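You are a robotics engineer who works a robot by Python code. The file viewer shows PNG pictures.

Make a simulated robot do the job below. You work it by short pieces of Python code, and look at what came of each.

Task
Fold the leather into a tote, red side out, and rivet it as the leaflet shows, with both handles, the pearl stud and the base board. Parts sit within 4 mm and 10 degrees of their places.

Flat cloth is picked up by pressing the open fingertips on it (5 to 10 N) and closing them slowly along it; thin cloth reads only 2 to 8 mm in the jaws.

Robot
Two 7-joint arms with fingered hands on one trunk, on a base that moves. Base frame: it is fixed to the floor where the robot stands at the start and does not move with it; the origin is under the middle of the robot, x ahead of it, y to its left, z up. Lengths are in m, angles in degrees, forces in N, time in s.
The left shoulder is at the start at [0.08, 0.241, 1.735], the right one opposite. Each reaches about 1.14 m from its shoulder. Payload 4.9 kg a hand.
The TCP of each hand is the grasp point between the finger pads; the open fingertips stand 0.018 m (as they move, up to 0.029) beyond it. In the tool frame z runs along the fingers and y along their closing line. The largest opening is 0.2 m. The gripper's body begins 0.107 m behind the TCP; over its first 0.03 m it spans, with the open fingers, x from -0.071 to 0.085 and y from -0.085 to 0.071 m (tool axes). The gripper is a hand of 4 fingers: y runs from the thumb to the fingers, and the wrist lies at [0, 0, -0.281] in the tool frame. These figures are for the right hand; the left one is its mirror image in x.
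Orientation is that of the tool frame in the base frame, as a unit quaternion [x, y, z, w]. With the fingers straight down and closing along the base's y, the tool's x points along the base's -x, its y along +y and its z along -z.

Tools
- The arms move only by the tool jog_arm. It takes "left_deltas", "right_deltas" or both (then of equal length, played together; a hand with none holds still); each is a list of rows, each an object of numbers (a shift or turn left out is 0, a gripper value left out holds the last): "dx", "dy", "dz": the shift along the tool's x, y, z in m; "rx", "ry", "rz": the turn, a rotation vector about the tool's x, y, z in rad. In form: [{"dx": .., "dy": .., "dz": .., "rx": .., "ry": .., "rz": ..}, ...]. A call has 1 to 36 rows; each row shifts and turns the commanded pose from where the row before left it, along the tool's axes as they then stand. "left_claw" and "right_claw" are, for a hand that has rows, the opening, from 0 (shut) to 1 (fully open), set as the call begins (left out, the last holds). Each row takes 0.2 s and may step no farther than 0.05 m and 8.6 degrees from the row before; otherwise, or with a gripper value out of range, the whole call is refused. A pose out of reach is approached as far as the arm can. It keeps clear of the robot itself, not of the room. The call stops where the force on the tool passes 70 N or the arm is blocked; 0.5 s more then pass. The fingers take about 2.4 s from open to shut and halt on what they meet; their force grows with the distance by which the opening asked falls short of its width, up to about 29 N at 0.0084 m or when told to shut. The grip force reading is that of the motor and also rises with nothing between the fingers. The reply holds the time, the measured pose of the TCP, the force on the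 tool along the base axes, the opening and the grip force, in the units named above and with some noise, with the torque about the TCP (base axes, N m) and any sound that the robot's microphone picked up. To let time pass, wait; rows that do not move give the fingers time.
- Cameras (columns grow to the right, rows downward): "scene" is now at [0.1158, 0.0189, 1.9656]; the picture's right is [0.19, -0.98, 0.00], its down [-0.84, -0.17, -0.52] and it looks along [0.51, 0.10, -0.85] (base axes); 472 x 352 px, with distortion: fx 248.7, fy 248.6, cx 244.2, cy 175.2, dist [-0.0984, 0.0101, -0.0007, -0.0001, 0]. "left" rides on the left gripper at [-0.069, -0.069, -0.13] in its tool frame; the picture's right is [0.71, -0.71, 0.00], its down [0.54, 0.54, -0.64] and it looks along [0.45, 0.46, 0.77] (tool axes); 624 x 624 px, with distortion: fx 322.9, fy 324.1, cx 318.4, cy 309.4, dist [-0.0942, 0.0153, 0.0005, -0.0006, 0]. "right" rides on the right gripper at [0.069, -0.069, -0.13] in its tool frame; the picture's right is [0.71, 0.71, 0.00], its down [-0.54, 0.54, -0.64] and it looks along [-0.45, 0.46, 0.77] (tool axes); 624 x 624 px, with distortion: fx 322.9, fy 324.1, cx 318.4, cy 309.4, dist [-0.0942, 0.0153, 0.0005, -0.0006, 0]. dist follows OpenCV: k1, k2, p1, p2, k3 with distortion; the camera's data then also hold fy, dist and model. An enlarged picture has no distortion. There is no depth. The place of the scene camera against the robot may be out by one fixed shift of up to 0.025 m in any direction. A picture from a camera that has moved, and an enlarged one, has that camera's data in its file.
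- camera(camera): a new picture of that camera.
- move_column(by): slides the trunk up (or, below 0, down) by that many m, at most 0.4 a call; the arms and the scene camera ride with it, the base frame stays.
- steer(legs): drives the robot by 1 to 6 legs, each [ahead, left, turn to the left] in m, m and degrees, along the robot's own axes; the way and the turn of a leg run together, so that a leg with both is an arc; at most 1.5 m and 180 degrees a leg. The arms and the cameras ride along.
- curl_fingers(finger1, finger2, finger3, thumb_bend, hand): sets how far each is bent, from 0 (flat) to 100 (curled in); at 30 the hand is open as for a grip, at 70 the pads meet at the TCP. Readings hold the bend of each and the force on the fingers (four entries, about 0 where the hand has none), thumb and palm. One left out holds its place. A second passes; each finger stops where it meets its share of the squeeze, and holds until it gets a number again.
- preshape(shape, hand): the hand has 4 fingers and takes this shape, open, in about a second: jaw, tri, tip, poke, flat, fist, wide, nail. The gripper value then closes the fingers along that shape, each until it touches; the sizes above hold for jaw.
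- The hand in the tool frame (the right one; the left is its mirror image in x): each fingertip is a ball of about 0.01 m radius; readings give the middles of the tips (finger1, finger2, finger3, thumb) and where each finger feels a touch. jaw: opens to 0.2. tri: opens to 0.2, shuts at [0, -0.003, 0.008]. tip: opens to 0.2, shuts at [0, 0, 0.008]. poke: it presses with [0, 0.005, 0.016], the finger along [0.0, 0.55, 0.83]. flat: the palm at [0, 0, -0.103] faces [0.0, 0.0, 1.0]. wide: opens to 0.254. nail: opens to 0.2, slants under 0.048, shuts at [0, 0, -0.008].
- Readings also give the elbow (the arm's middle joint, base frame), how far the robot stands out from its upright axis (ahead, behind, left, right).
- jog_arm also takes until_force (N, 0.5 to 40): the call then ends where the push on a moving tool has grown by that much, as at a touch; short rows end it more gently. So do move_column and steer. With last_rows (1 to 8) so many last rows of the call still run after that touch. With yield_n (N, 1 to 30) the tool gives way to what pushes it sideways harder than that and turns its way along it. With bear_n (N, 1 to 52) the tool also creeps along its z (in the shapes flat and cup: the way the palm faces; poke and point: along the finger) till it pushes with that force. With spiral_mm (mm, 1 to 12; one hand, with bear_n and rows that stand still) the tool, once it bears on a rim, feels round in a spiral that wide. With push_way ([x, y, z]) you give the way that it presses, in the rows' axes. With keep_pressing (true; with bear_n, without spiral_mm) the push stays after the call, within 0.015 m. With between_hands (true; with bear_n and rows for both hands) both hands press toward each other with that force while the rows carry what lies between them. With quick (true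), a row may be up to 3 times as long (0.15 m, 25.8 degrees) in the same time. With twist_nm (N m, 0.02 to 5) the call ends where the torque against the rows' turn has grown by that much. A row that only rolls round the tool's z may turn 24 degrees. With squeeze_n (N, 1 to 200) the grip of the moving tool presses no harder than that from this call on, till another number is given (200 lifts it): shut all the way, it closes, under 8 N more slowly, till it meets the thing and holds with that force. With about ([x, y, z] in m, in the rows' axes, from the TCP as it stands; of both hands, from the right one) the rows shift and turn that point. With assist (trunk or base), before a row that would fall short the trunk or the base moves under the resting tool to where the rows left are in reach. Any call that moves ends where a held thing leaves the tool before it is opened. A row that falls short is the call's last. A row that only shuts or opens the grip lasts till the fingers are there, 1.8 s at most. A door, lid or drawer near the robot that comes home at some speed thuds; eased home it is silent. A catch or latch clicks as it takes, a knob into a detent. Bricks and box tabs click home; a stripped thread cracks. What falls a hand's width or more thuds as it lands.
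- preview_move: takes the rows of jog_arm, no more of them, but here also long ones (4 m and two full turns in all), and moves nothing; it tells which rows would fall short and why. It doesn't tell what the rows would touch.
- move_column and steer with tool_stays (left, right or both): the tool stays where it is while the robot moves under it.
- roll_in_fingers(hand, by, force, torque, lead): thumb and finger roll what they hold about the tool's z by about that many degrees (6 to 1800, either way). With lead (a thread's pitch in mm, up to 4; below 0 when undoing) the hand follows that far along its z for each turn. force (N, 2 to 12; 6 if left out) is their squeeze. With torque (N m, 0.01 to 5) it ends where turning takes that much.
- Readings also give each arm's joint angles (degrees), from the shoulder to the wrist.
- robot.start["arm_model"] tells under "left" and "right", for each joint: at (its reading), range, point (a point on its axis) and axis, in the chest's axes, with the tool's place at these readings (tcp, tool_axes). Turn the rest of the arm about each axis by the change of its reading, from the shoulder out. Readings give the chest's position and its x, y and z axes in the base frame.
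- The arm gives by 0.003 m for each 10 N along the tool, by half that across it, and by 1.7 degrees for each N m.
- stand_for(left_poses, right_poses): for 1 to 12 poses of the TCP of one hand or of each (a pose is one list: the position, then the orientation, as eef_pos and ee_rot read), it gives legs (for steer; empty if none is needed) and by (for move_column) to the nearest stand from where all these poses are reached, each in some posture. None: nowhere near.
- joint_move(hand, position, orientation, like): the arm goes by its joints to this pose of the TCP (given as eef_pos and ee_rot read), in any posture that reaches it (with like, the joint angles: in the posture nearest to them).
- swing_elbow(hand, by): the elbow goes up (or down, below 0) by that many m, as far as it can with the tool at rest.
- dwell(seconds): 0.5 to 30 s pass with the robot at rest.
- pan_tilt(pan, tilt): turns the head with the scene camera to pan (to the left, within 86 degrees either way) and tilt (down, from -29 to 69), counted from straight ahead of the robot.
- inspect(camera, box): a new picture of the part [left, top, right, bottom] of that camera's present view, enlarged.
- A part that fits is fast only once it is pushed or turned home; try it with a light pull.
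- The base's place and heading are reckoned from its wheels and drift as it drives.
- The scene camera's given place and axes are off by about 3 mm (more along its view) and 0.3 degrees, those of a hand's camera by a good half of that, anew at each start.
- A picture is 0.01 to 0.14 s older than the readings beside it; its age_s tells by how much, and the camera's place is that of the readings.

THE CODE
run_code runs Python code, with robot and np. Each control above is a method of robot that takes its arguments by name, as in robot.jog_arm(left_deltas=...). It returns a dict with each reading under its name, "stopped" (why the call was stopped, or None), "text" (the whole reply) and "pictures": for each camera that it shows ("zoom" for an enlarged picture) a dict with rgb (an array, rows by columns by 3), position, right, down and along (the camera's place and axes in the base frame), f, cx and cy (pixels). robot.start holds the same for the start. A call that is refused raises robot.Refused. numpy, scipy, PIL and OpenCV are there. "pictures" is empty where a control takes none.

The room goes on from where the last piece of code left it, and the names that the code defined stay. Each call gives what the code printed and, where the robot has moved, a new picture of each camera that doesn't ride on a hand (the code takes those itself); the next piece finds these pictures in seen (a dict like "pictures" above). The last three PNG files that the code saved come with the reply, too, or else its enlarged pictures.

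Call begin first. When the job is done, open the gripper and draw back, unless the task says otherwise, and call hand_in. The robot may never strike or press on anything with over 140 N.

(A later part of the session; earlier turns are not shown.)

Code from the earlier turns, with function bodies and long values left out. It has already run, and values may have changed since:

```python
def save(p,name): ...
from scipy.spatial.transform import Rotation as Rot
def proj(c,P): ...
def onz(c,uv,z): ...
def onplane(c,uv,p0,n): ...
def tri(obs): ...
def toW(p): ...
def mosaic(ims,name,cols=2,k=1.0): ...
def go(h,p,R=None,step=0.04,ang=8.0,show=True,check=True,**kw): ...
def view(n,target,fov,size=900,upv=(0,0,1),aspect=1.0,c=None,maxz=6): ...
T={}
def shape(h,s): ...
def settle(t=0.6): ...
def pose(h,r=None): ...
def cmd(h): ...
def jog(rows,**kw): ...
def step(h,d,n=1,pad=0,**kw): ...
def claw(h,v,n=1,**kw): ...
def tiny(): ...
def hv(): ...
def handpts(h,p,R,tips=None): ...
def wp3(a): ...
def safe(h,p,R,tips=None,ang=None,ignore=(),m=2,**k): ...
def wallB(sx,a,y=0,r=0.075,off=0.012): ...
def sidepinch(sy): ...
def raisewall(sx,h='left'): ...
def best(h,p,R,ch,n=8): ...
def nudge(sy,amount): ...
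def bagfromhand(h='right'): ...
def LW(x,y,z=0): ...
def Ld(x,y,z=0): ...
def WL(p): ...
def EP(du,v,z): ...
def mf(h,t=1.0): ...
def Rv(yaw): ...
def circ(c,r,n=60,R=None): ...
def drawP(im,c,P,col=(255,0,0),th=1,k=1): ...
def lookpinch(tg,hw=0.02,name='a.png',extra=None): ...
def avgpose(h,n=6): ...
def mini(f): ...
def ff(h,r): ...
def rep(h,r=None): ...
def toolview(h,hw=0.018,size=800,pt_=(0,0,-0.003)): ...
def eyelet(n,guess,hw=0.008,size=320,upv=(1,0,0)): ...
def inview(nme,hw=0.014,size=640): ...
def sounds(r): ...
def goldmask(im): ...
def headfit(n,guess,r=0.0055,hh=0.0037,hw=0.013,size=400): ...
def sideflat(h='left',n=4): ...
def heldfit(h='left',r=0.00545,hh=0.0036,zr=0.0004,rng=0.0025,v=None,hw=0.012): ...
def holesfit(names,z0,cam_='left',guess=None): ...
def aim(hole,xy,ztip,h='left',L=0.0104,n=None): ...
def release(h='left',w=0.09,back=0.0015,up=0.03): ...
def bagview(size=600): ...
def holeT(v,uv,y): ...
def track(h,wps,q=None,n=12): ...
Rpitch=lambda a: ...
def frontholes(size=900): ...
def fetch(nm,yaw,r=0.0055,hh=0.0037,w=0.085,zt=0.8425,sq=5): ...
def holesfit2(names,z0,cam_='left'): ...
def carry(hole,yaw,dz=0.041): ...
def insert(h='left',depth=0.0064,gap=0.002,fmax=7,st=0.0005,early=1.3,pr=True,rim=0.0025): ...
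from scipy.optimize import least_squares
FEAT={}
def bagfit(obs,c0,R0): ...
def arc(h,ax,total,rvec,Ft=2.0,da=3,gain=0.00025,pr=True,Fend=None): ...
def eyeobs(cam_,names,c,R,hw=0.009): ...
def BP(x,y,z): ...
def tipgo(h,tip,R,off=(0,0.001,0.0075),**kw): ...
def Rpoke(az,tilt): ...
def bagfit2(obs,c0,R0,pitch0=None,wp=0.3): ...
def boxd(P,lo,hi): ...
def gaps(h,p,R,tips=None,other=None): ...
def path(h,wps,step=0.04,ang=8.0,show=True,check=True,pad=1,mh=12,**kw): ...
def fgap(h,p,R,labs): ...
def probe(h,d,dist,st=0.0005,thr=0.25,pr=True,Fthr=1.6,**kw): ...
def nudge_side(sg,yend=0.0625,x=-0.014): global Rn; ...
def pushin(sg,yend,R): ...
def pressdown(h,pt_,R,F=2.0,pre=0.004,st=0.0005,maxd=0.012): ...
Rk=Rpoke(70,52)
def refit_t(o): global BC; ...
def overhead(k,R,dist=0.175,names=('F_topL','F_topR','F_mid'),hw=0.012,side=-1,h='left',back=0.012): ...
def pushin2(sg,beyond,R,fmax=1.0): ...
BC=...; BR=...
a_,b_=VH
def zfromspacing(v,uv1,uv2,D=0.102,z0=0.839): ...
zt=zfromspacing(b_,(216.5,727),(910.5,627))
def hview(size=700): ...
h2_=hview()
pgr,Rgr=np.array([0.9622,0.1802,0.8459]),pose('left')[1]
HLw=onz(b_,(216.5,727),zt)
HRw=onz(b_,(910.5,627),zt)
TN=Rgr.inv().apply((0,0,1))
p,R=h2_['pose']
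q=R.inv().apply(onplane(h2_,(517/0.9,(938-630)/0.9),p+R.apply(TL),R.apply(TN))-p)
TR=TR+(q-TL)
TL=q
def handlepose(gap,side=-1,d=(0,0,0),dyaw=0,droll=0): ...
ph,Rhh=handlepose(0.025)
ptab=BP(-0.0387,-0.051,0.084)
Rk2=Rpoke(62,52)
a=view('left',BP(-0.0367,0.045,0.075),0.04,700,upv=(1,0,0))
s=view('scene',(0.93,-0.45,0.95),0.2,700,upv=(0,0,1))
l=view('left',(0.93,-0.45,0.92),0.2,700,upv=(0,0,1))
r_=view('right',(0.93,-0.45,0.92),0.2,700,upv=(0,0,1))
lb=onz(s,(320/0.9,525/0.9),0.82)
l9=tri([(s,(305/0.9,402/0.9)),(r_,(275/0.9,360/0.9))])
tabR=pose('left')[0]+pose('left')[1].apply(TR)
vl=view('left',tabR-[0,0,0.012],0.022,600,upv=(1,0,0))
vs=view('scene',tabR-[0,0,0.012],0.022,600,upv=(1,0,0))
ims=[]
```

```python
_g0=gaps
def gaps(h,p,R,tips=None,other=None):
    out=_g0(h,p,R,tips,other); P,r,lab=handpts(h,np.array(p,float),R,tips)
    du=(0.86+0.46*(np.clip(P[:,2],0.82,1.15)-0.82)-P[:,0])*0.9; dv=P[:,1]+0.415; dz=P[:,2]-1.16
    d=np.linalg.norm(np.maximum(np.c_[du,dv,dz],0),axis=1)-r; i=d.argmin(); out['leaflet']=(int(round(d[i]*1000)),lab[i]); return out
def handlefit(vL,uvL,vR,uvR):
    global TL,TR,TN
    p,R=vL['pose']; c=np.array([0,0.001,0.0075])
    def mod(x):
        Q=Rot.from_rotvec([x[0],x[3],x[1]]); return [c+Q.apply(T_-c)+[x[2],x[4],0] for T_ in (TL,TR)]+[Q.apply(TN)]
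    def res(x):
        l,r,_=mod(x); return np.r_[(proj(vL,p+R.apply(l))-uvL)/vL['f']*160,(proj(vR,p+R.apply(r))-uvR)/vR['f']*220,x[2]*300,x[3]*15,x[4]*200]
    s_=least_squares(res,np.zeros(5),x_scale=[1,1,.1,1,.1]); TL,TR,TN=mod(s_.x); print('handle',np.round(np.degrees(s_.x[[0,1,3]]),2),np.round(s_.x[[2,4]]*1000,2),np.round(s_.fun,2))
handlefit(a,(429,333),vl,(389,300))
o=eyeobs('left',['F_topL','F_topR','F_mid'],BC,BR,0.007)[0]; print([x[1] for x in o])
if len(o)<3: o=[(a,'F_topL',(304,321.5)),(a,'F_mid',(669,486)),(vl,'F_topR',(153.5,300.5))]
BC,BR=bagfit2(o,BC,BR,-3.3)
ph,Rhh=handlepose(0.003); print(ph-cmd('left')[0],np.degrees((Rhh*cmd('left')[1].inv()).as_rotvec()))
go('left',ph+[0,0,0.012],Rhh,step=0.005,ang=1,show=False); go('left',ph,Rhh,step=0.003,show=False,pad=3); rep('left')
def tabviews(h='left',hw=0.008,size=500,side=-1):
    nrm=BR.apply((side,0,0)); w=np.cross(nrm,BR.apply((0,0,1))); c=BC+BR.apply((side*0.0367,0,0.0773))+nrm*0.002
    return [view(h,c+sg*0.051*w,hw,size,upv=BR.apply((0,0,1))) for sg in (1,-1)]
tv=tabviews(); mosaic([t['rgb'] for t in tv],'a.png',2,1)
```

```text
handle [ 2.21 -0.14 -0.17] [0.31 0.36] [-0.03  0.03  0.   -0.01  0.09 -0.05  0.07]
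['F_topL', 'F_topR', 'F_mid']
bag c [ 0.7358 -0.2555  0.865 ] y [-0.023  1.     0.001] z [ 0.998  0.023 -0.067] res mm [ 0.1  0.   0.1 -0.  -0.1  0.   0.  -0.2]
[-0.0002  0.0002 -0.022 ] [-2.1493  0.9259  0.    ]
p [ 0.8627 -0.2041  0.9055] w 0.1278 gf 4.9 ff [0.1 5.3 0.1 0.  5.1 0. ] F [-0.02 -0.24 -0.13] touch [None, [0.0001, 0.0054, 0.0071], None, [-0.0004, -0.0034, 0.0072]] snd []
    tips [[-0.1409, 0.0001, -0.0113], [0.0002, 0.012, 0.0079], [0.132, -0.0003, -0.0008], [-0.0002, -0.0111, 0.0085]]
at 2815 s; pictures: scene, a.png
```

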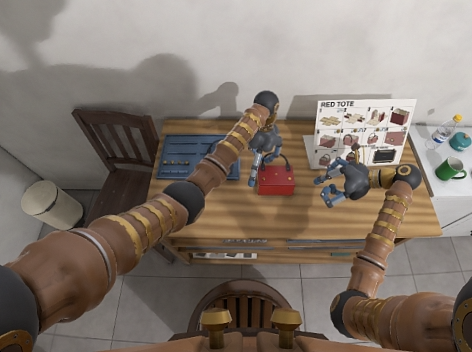

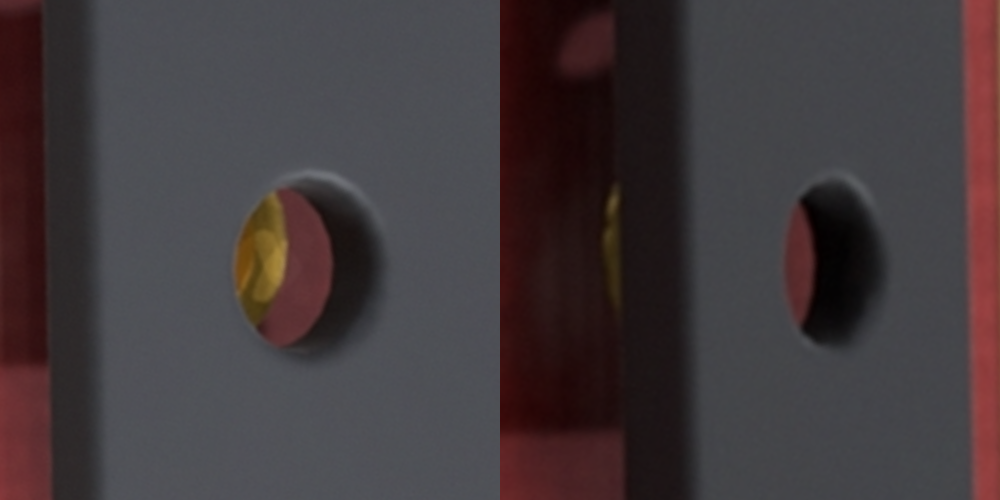

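```python
nrm=BR.apply((-1,0,0)); ea=BR.apply((0,0,1)); ew=np.cross(nrm,ea)
step('left',ea*0.0009,1,2); step('left',-nrm*0.0028,4,3); rep('left')
def tabdraw(h='left',side=-1):
    tv=tabviews(h,side=side); return tv,[t['rgb'] for t in tv]
tv,ims=tabdraw(); mosaic(ims,'a.png',2,1.3)
```

```text
p [ 0.8638 -0.204   0.9029] w 0.1278 gf 4.9 ff [0.1 5.2 0.  0.1 5.1 0. ] F [ 0.02 -0.15 -0.35] touch [None, [-0.0004, 0.0041, 0.0073], None, [-0.0001, -0.0037, 0.007]] snd []
    tips [[-0.1409, 0.0001, -0.0113], [0.0002, 0.012, 0.0079], [0.132, -0.0003, -0.0008], [-0.0002, -0.0111, 0.0085]]
at 2817 s; pictures: scene, a.png
```

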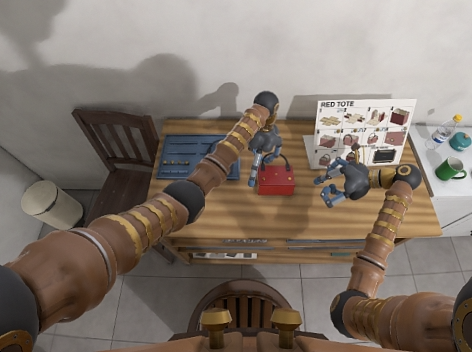

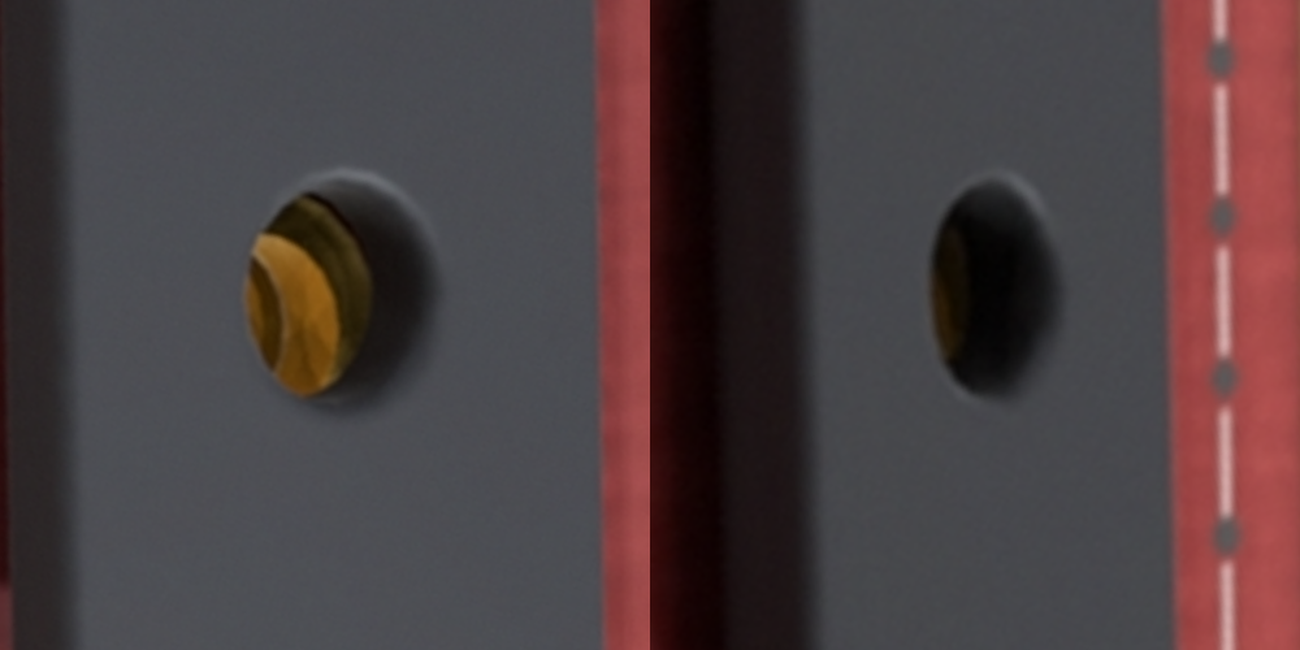

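```python
Rk=Rpoke(66,52); ptab=BP(-0.0387,-0.051,0.085)
tipgo('right',ptab+[-0.012,-0.01,0.0105+0.03],Rk,off=(0,0,0.008),step=0.02); settle(0.5)
tv,ims=tabdraw('right'); tl,iml=tabdraw('left'); print(tv[0]['position'],tl[0]['position'])
b=view('right',BP(-0.0367,0,0.09),0.1,500,upv=(0,0,1)); l=view('left',BP(-0.0367,0.051,0.085),0.03,500,upv=(0,0,1))
mosaic(ims+[b['rgb']]+iml+[l['rgb']],'a.png',3,1)
```

```text
[ 0.847  -0.4013  1.0768] [ 0.8309 -0.1118  1.0328]
at 2820 s; pictures: scene, a.png
```

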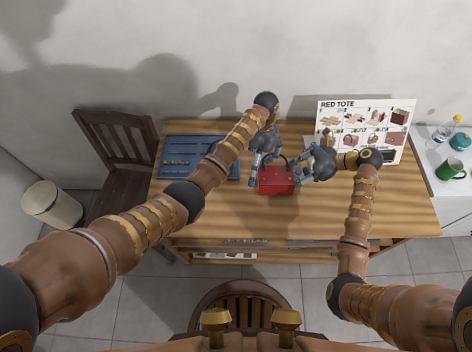

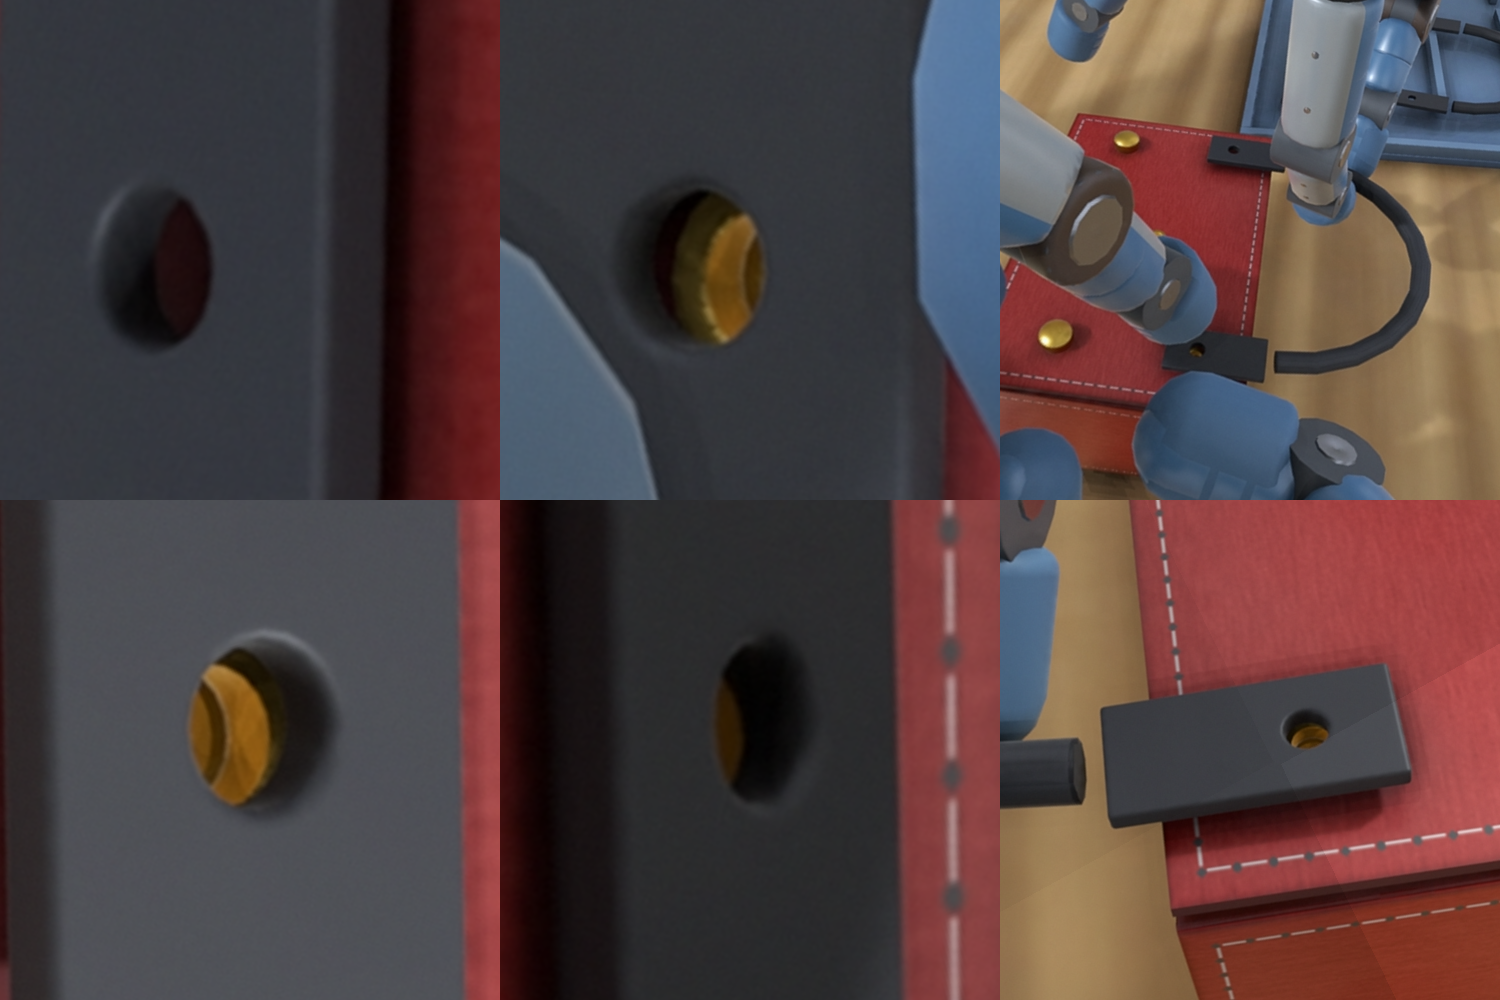

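```python
step('left',-ew*0.0009-ea*0.00045,1,3); step('left',-nrm*0.0015,3,5); settle(0.5); rep('left')
def both(side=-1):
    tv,ims=tabdraw('right',side); tl,iml=tabdraw('left',side)
    g=lambda im: (255*(im/255.)**0.6).astype(np.uint8)
    mosaic([g(x) for x in iml+ims],'a.png',2,1.2)
both()
```

```text
p [ 0.8632 -0.2048  0.9014] w 0.1278 gf 5.7 ff [0.1 5.2 0.1 0.1 5.1 0. ] F [-0.06  0.08 -0.19] touch [None, [0.0, 0.005, 0.0072], None, [0.0, -0.0034, 0.0066]] snd []
    tips [[-0.1409, 0.0001, -0.0113], [0.0002, 0.012, 0.0079], [0.132, -0.0003, -0.0008], [-0.0002, -0.0111, 0.0085]]
at 2824 s; pictures: scene, a.png
```

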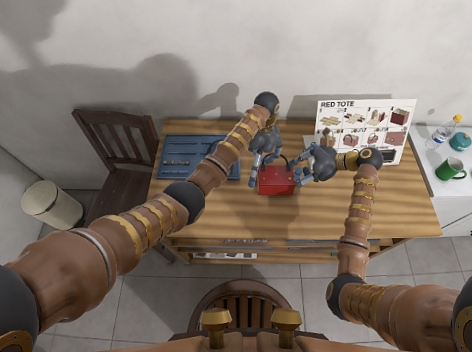

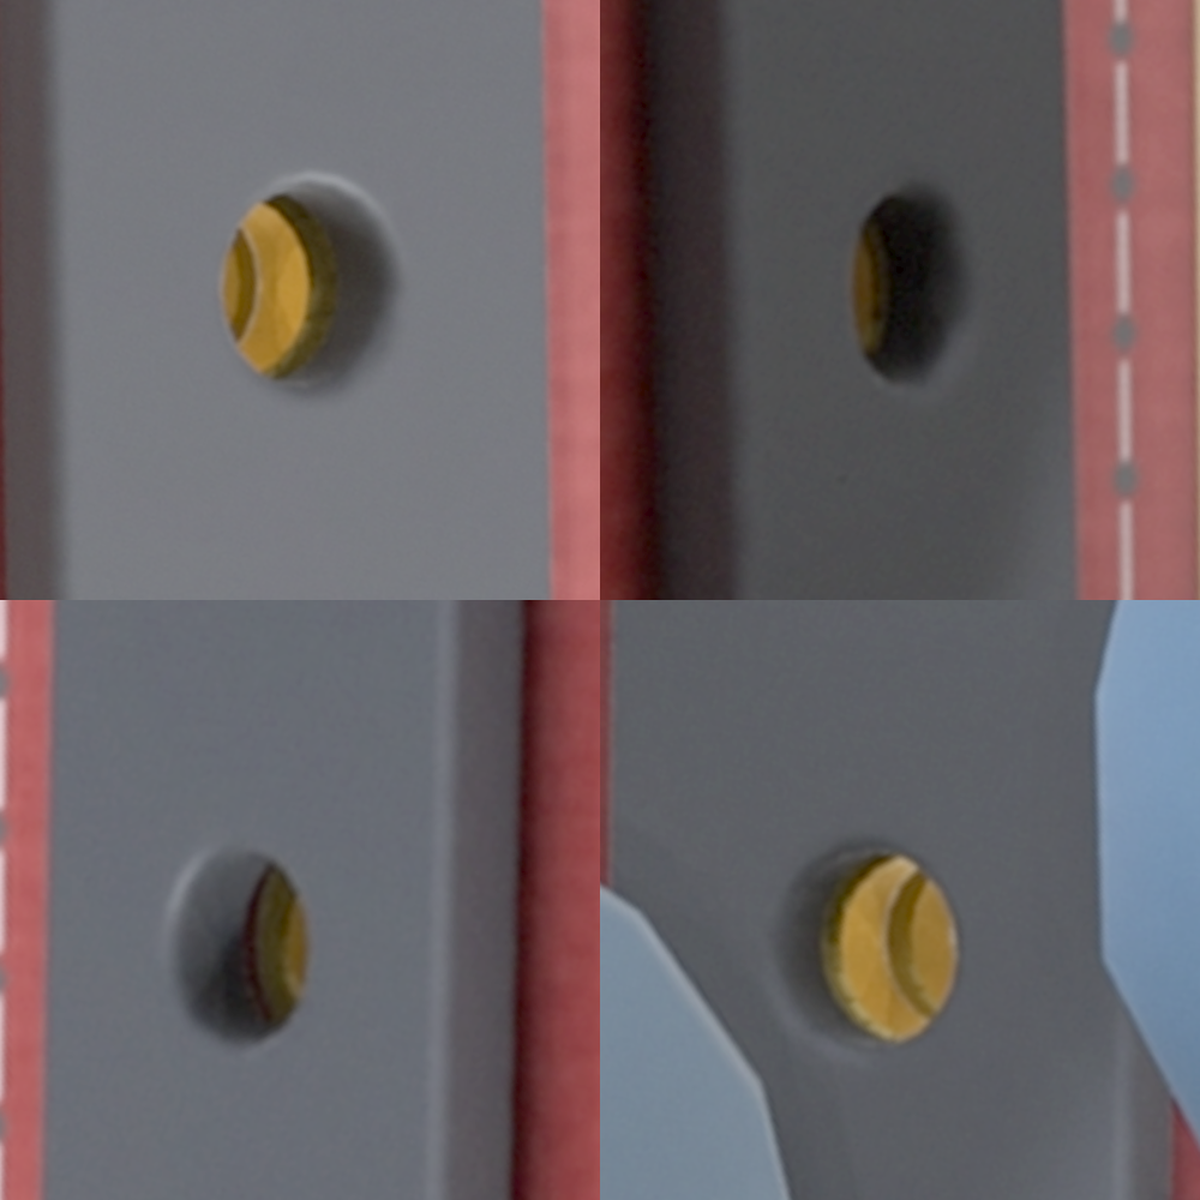

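```python
step('left',-nrm*0.0006-ew*0.0001,1,3)
vv=view('right',BP(-0.0387,-0.051,0.0773),0.008,500,upv=ea); 
# right tab hole as the right camera sees it
ph_=onplane(vv,((868-600)/1.2+4,(947-600)/1.2),BP(-0.0380,0,0),nrm); print(ph_,BP(-0.0387,-0.051,0.0773))
ptab=ph_+ea*0.0085
tipgo('right',ptab+[0,0,0.0105+0.012],Rk,off=(0,0,0.008),step=0.008)
tipgo('right',ptab+[0,0,0.0105+0.003],Rk,off=(0,0,0.008),step=0.003)
for i in range(16):
    r=step('right',(0,0,-0.0005),1,3); f=ff('right',r); print(i,f,ff('left',r)[[1,4]],end=' | ')
    if f.max()>0.9: break
print(r.get('right_touch'))
tl,iml=tabdraw('left'); b=view('right',ptab,0.025,500,upv=(0,0,1)); l=view('left',ptab,0.025,500,upv=(0,0,1))
mosaic([(255*(iml[0]/255.)**0.6).astype(np.uint8),b['rgb'],l['rgb']],'a.png',3,1.1)
```

```text
[ 0.8152 -0.3035  0.8978] [ 0.8167 -0.3046  0.8984]
  near: {'bag': (4, 'thtip')}
0 [0.  0.1 0.  0.1 0.  0.1] [5.2 5.1] | 1 [0.  0.  0.  0.1 0.  0. ] [5.1 5.1] | 2 [0.  0.  0.  0.  0.1 0. ] [5. 5.] | 3 [0.  0.1 0.1 0.  0.1 0. ] [5.1 5.1] | 4 [0.  0.  0.1 0.  0.1 0. ] [5.1 5.1] | 5 [0.  0.  0.1 0.  0.1 0.1] [5.  5.1] | 6 [0.1 0.1 0.1 0.  0.3 0.1] [5.  5.3] | 7 [0.  0.1 0.  0.  0.7 0. ] [5.1 5.2] | 8 [0.  0.1 0.  0.  0.7 0.1] [5.1 5.1] | 9 [0.  0.  0.  0.  1.7 0. ] [5.1 5.3] | [None, None, None, [-0.001, 0.0065, 0.0131]]
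at 2836 s; pictures: scene, a.png
```

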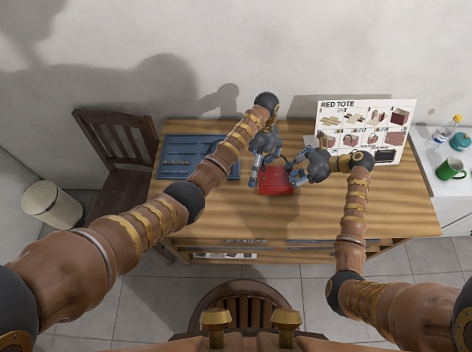

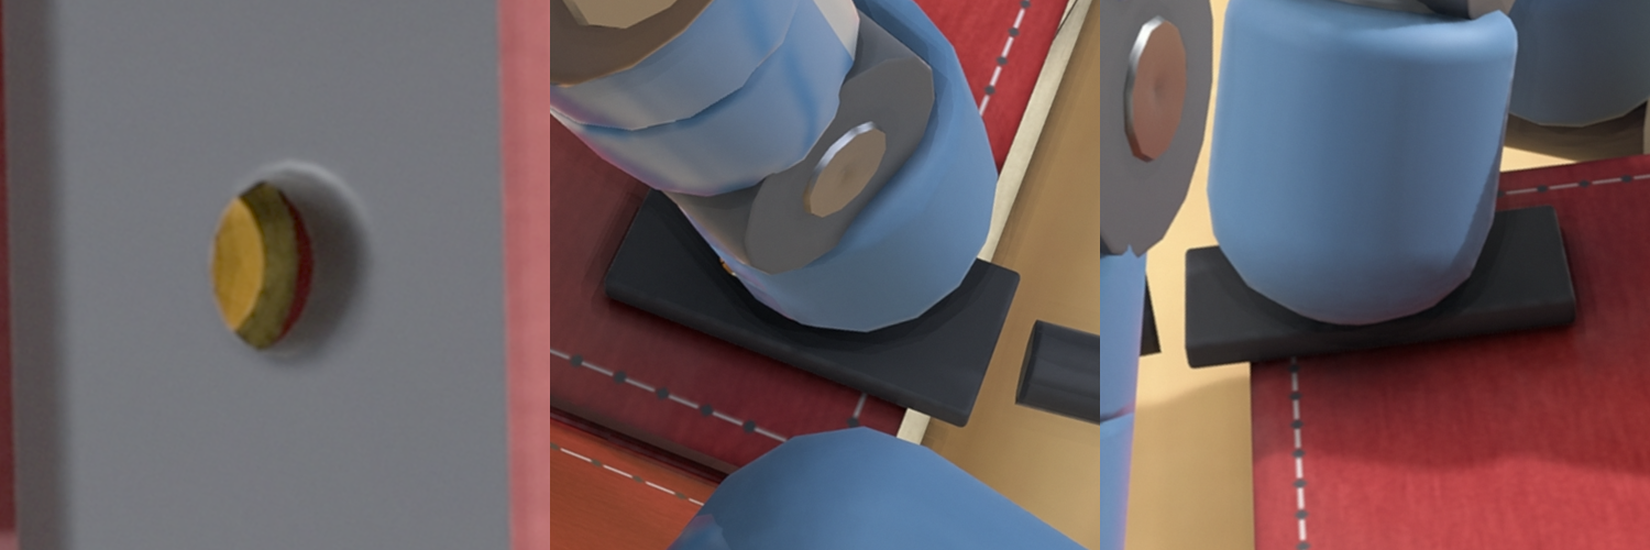

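```python
step('left',-nrm*0.0015,3,2)
def keep(h,F,n=8):
    d=cmd(h)[1].inv().apply((0,0,-1))
    r=jog({h:[{}]*n},bear_n=F,push_way=[float(x) for x in d],keep_pressing=True); print(r['stopped'],ff(h,r),np.round(cmd(h)[0],4),sounds(r)); return r
keep('right',3.5)
step('left',-nrm*0.001,2,4); rep('left'); 
r=settle(0.5); print(ff('right',r),toW(r['right_mean force']))
both()
```

```text
None [0.1 0.1 0.  0.  4.2 0. ] [ 0.8219 -0.3093  0.9089] []
p [ 0.8629 -0.2051  0.8984] w 0.1278 gf 5.3 ff [0.  5.3 0.  0.  5.  0. ] F [-0.   -0.26 -0.14] touch [None, [-0.0002, 0.0049, 0.0075], None, [0.0008, -0.0033, 0.0061]] snd []
    tips [[-0.1409, 0.0001, -0.0113], [0.0002, 0.012, 0.0079], [0.132, -0.0003, -0.0008], [-0.0002, -0.0111, 0.0085]]
[0.1 0.  0.  0.  4.2 0. ] [0.4075 1.0112 3.4   ]
at 2841 s; pictures: scene, a.png
```

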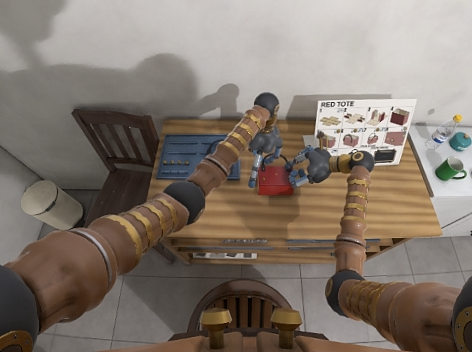

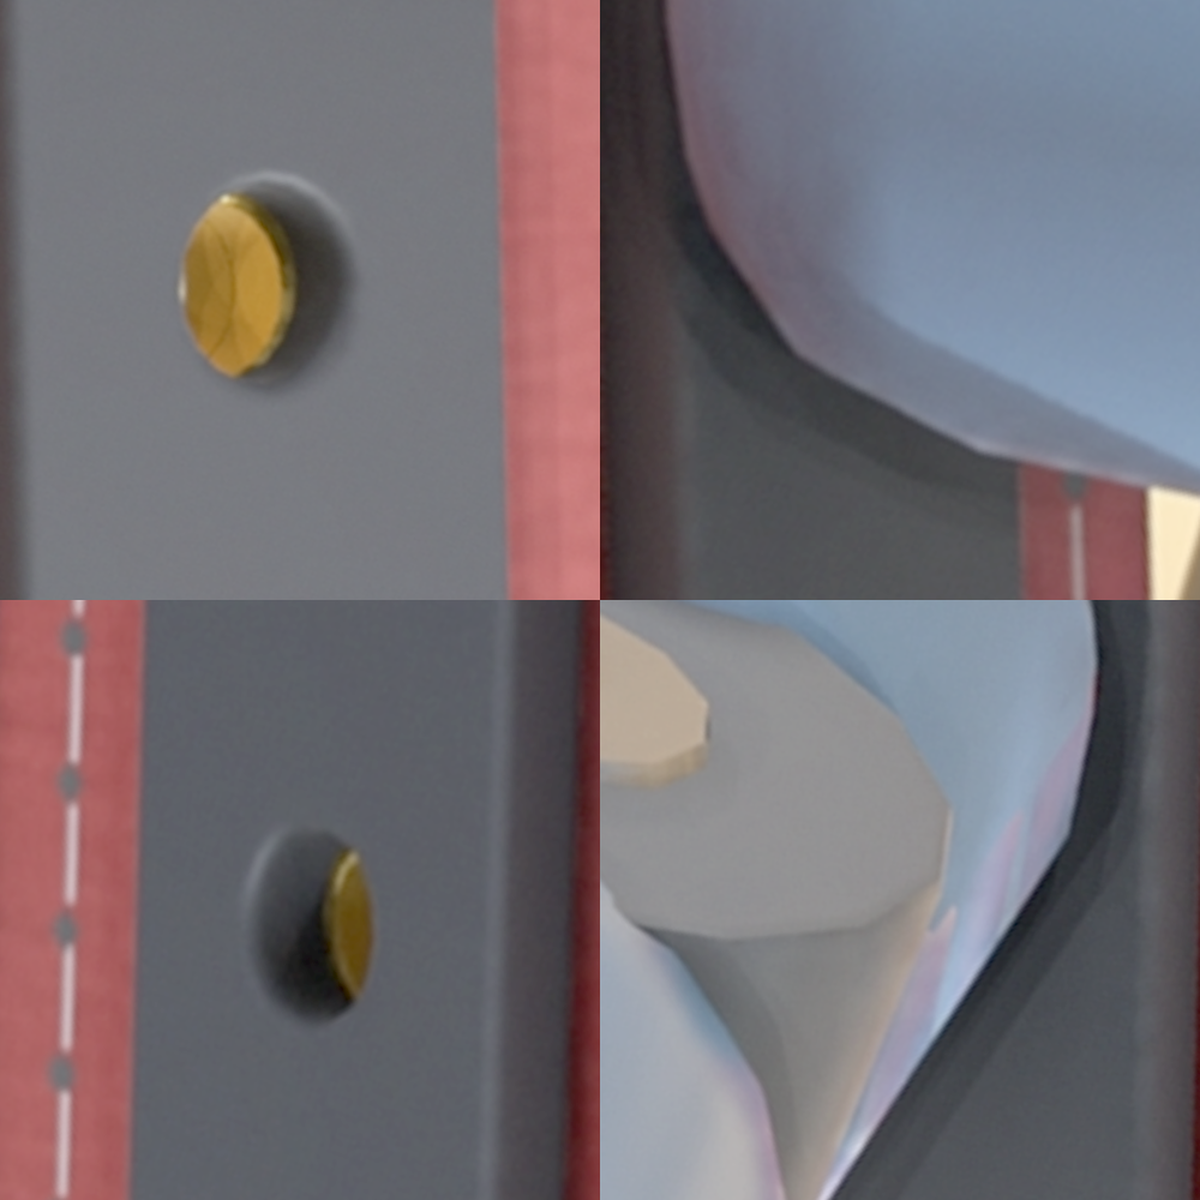

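```python
claw('left',0.10,4); rep('left'); 
step('left',nrm*0.035,7,1); r=settle(0.5); print(ff('right',r))
both()
s=view('scene',BP(-0.04,0,0.09),0.11,700,upv=(1,0,0)); save(s,'b.png')
```

```text
p [ 0.8629 -0.2051  0.8984] w 0.0202 gf 0.1 ff [0.1 0.  0.1 0.  0.  0. ] F [ 0.04  0.09 -0.07] touch None snd []
    tips [[-0.1456, 0.0, -0.0127], [0.0001, 0.0195, 0.0087], [0.146, 0.0011, -0.0136], [0.0001, -0.0198, 0.0082]]
[0.  0.  0.1 0.1 3.3 0.1]
at 2846 s; pictures: scene, a.png, b.png
```

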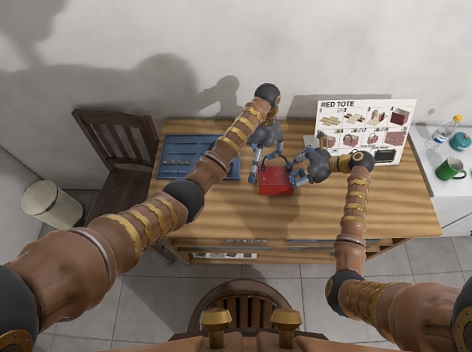

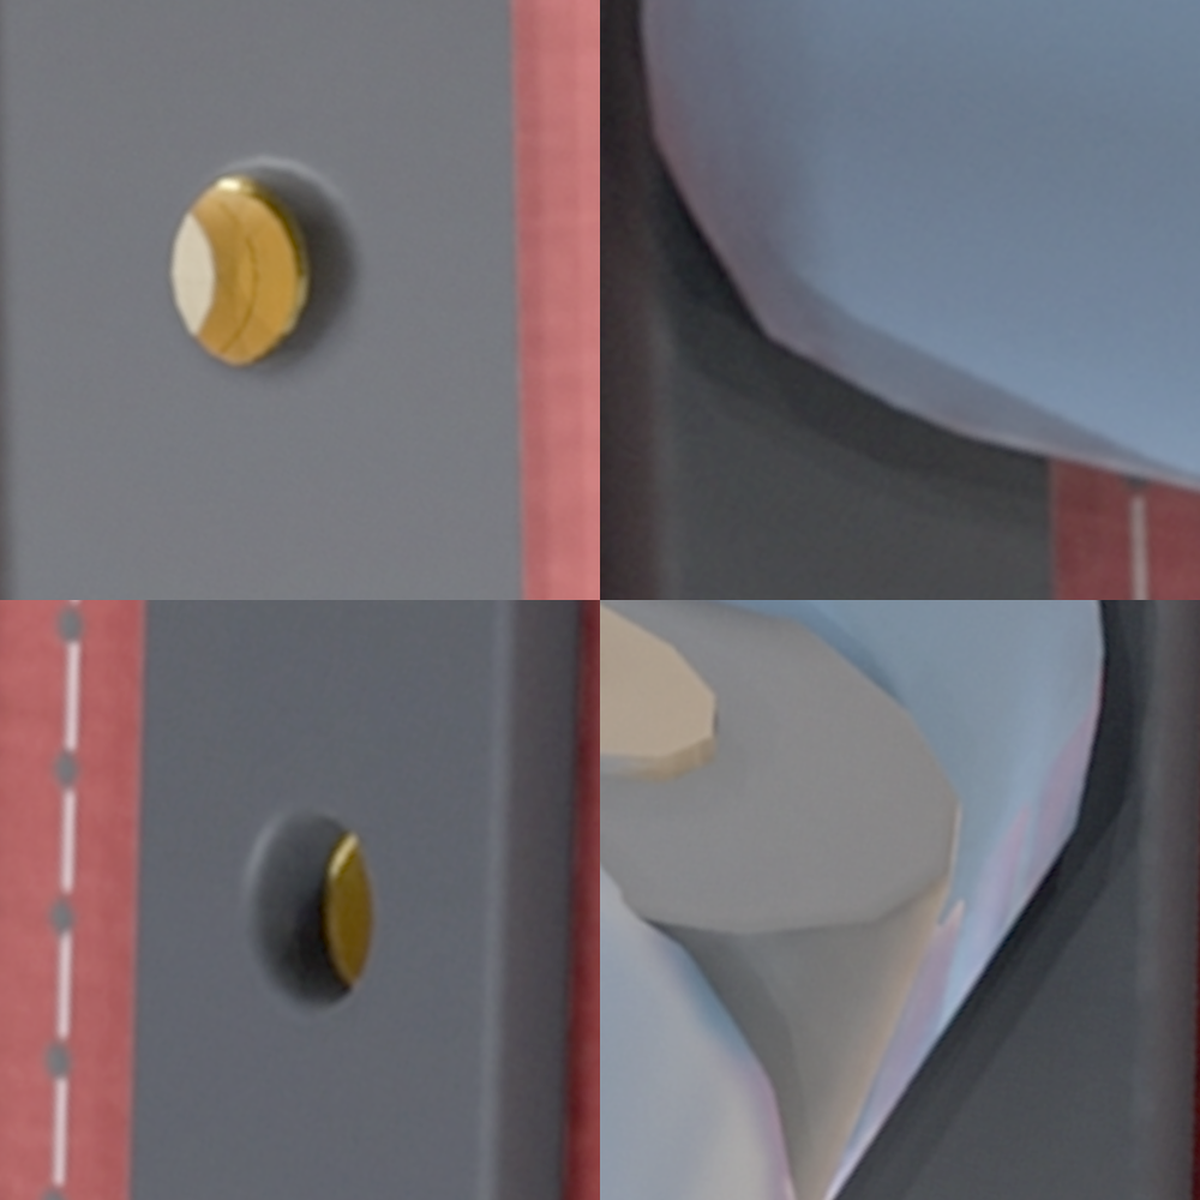

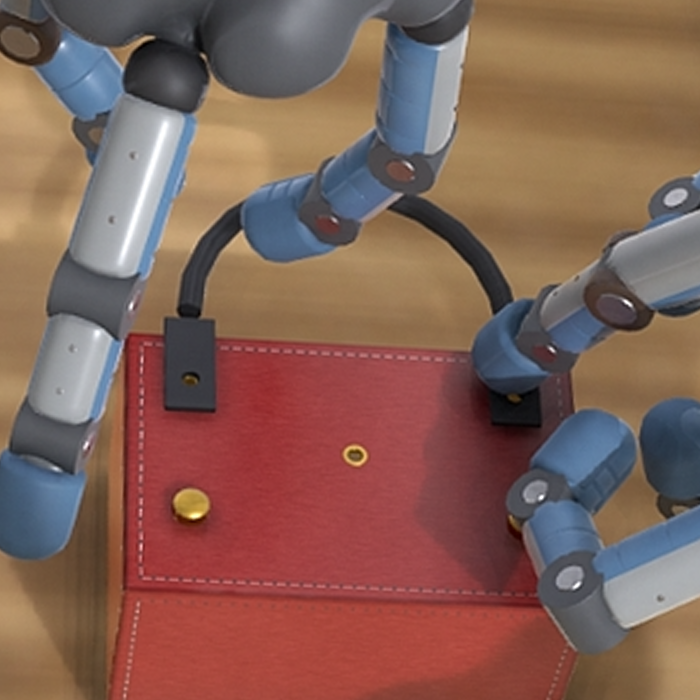

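```python
HOLE_L=onplane(tabviews('left')[0],(265/1.2,268/1.2),BP(-0.0387,0,0)-nrm*0.0025,nrm); print(HOLE_L)
go('left',(0.86,-0.10,0.955),cmd('left')[1],show=False); go('left',(0.86,0.06,0.95),Rv(-42),show=False)
shape('left','nail'); claw('left',0.105,3)
NAILT=np.array([[-0.135,0,-0.005],[0,0.0135,-0.008],[0.135,0,-0.005],[0,-0.0135,-0.008]])
Qn=Rot.align_vectors([nrm],[[0,0,1]])[0]
for yw in range(-10,-180,-20):
    R=Qn*Rv(yw); print(yw,[gaps('left',HOLE_L+nrm*d,R,NAILT)['hand'] for d in (0.004,0.02,0.045)])
tiny(); print(ff('right',settle(0.5)))
```

```text
[ 0.8149 -0.2029  0.8959]
-10 [(-5, 'f1'), (-4, 'f1tip'), (-6, 'f1')]
-30 [(-20, 'f1'), (-16, 'f1tip'), (-4, 'f1tip')]
-50 [(11, 'f1'), (7, 'f1tip'), (5, 'f1tip')]
-70 [(26, 'f2'), (33, 'f2'), (43, 'f2')]
-90 [(20, 'f2'), (26, 'f2'), (35, 'f2')]
-110 [(31, 'f2'), (35, 'f2'), (42, 'f2')]
-130 [(40, 'f2'), (48, 'f2'), (59, 'f2')]
-150 [(27, 'f3tip'), (22, 'f3tip'), (22, 'f3tip')]
-170 [(-6, 'f3'), (-3, 'f3tip'), (-3, 'f3tip')]
[0.  0.  0.  0.1 2.7 0. ]
at 2856 s; pictures: scene, tiny.png
```

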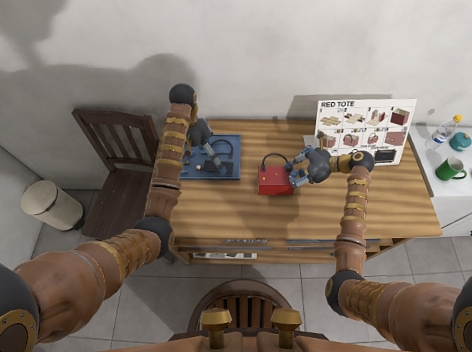

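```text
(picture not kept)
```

```python
for k in ['b0','b1','b2','b3']: T[k]=T[k]+[0.001,0,0]
ok,ims=fetch('b3',-42,r=0.0075,hh=0.0037,w=0.108,zt=0.842); print(ok)
mosaic(ims,'a.png',3,1)
```

```text
head [0.8737 0.1278 0.844 ] 0.9312807951385541 [0.8765 0.1264 0.8758]
p [0.8741 0.1283 0.8416] w 0.0207 gf 0.0 ff [0.1 0.  0.2 0.  0.  0. ] F [-0.14  0.06 -0.26] touch None snd []
    tips [[-0.1456, 0.0, -0.0127], [0.0002, 0.0199, -0.0077], [0.1462, 0.0004, -0.0134], [0.0006, -0.0194, -0.008]]
p [0.8741 0.1283 0.8416] w 0.0082 gf 5.0 ff [0.3 4.3 0.  0.  4.6 0.1] F [-0.38  0.2   1.77] touch [[-0.1173, 0.0057, 0.0074], [0.0005, 0.0075, 0.0006], None, [-0.0003, -0.007, -0.0006]] snd []
    tips [[-0.1233, -0.0003, 0.0026], [0.0002, 0.0143, -0.0083], [0.1208, 0.0, 0.0043], [0.0003, -0.014, -0.0075]]
p [0.8741 0.1283 0.8456] w 0.0083 gf 4.8 ff [0.  3.8 0.1 0.1 3.8 0. ] F [-0.02  0.08  0.2 ] touch [None, [0.0005, 0.0069, 0.0002], None, [-0.0009, -0.0066, 0.0008]] snd []
    tips [[-0.1214, 0.0007, 0.003], [0.0002, 0.0143, -0.0083], [0.1208, 0.0, 0.0043], [0.0003, -0.014, -0.0075]]
True
at 2868 s; pictures: scene, a.png
```

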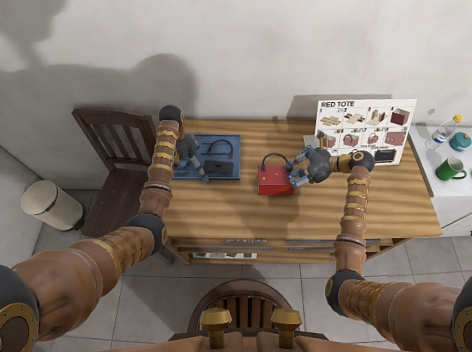

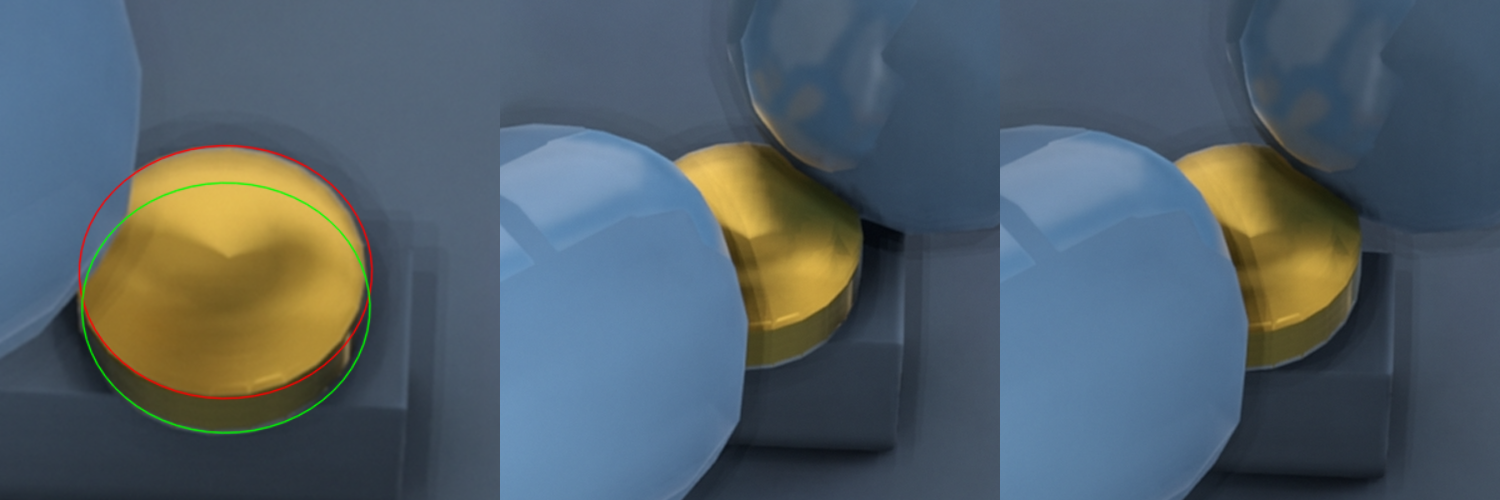

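```python
sideflat()
step('left',(0,0,0.011),8,1); p,R=cmd('left')
go('left',(p[0],p[1],0.94),R,step=0.012,show=False)
o3=eyeobs('right',['F_mid'],BC,BR,0.012)[0]
nrm=Rot.from_rotvec(np.radians(1.0)*ew).apply(BR.apply((-1,0,0))); print(nrm)
Qn=Rot.align_vectors([nrm],[[0,0,1]])[0]; Ri=Qn*Rv(-125)
go('left',(0.84,-0.06,0.945),Qn*Rv(-115),step=0.018,ang=6,show=False)
go('left',HOLE_L+nrm*0.048,Ri,step=0.015,show=False); settle(0.6); rep('left')
xy,o=heldfit(r=0.00745,hh=0.0036,zr=0.0003,hw=0.014); print(xy)
VHo=view('left',HOLE_L,0.014,600,upv=ea); p,R=pose('left'); VR=view('right',p+R.apply((0,0,0.006)),0.014,600,upv=(0,0,1))
VM=view('left',BP(-0.0367,0,0.0532)-nrm*0.002,0.014,600,upv=ea)
mosaic([o,VHo['rgb'],VR['rgb'],VM['rgb']],'a.png',2,1); print(ff('right',settle(0.5)))
```

```text
bend [6.0, 73.0, 12.0, 63.0] [0.  4.2 0.  0.1 4.1 0.1]
[0.084  0.0014 0.9965]
p [ 0.8187 -0.2027  0.9436] w 0.125 gf 3.7 ff [0.  3.9 0.  0.  3.9 0. ] F [ 0.06 -0.02  0.15] touch [None, [0.0005, 0.0082, 0.001], None, [-0.0013, -0.0075, 0.0016]] snd []
    tips [[-0.1387, 0.0002, -0.0104], [-0.0006, 0.0133, -0.0069], [0.1362, 0.0006, -0.0069], [0.0001, -0.0131, -0.0081]]
[0.     0.0003]
[0.  0.  0.1 0.1 3.2 0. ]
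at 2884 s; pictures: scene, a.png
```

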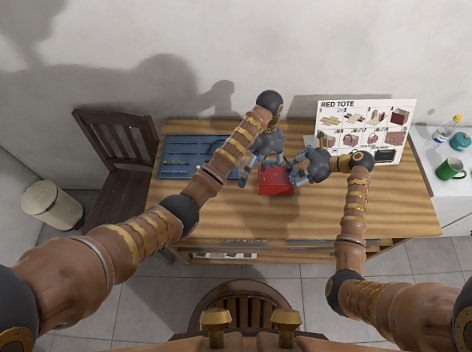

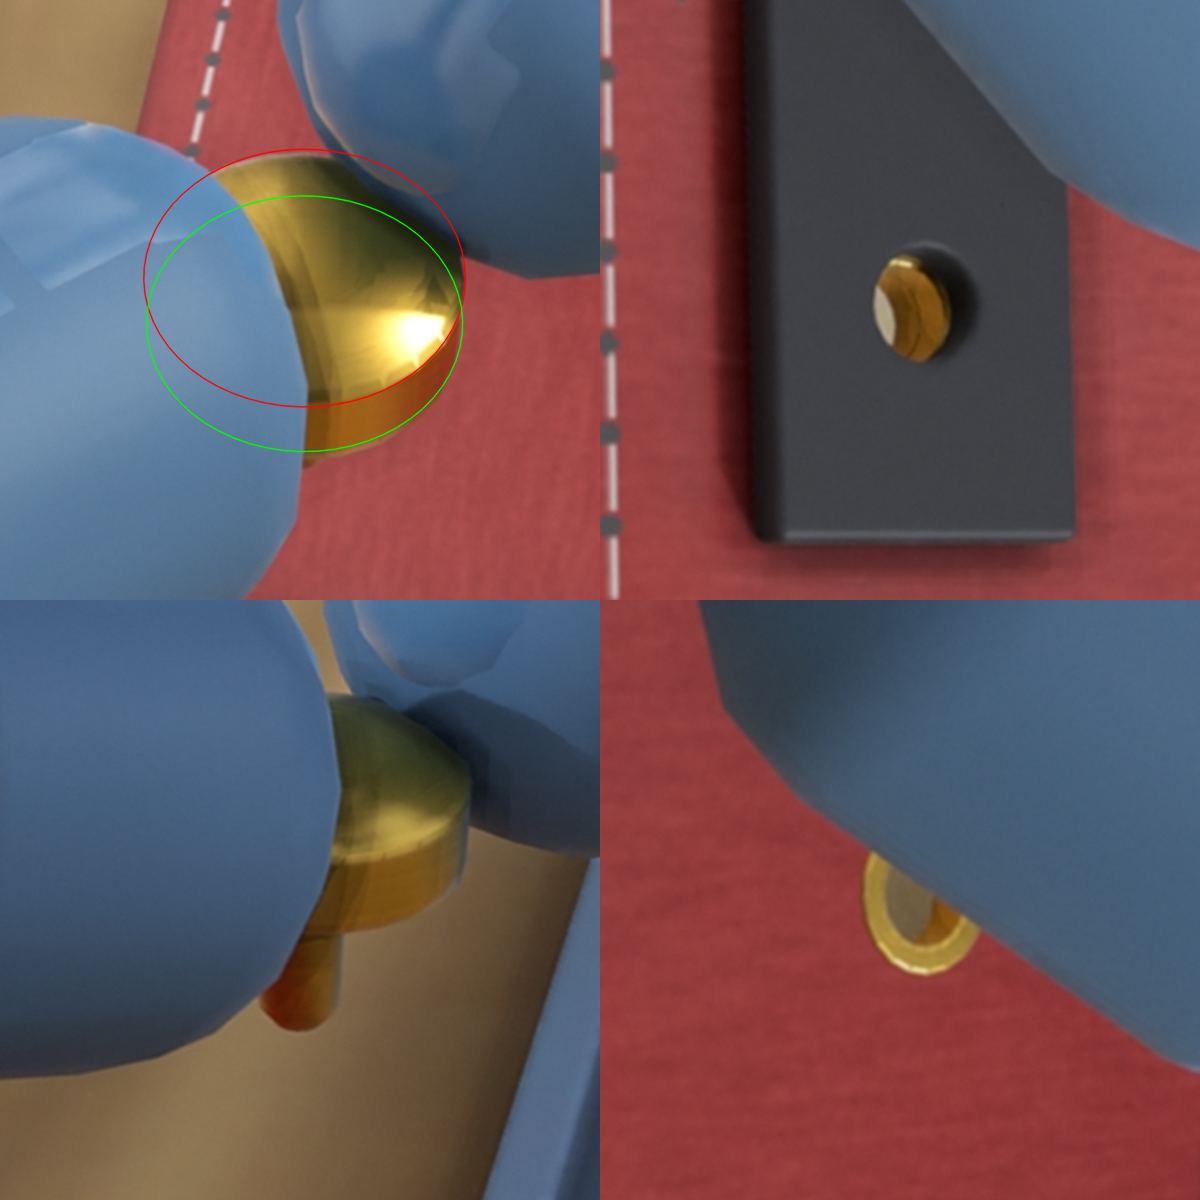

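```python
xy,o=heldfit(r=0.00745,hh=0.004,zr=0.0007,hw=0.014); print(xy)
hole=onplane(VHo,(326,303),HOLE_L-nrm*0.0008,nrm); print(hole)
aim(hole,xy,0.003,L=0.013); settle(0.5)
def tipcheck(hole,L=0.013,xy=(0,0),hw=0.012):
    p,R=pose('left'); VR=view('right',hole+nrm*0.004,hw,600,upv=(0,0,1)); VL=toolview('left',0.018,600,(0,0,0.008))
    ims=[]
    for v in (VR,VL):
        im=(255*(v['rgb']/255.)**0.7).astype(np.uint8); ims.append(im)
    drawP(ims[1],VL,circ(hole,0.0025,R=Qn),(0,255,0))
    tabo=hole+np.array([[-0.0115,-0.008],[-0.0115,0.008],[0.0235,0.008],[0.0235,-0.008],[-0.0115,-0.008]])@np.array([np.cross(ew,nrm),ew]); drawP(ims[1],VL,tabo,(0,255,0))
    return ims,VR,VL
ims,VR,VL=tipcheck(hole); mosaic(ims,'a.png',2,1.2); rep('left')
```

```text
[0.0003 0.0007]
[ 0.8148 -0.2048  0.8951]
p [ 0.8162 -0.2036  0.9113] w 0.125 gf 4.3 ff [0.  4.  0.1 0.  3.9 0. ] F [0.01 0.03 0.02] touch [None, [0.0002, 0.0079, 0.0011], None, [-0.0013, -0.0071, 0.0012]] snd []
    tips [[-0.1387, 0.0002, -0.0104], [-0.0006, 0.0133, -0.0069], [0.1362, 0.0006, -0.0069], [0.0001, -0.0131, -0.0081]]
at 2889 s; pictures: scene, a.png
```

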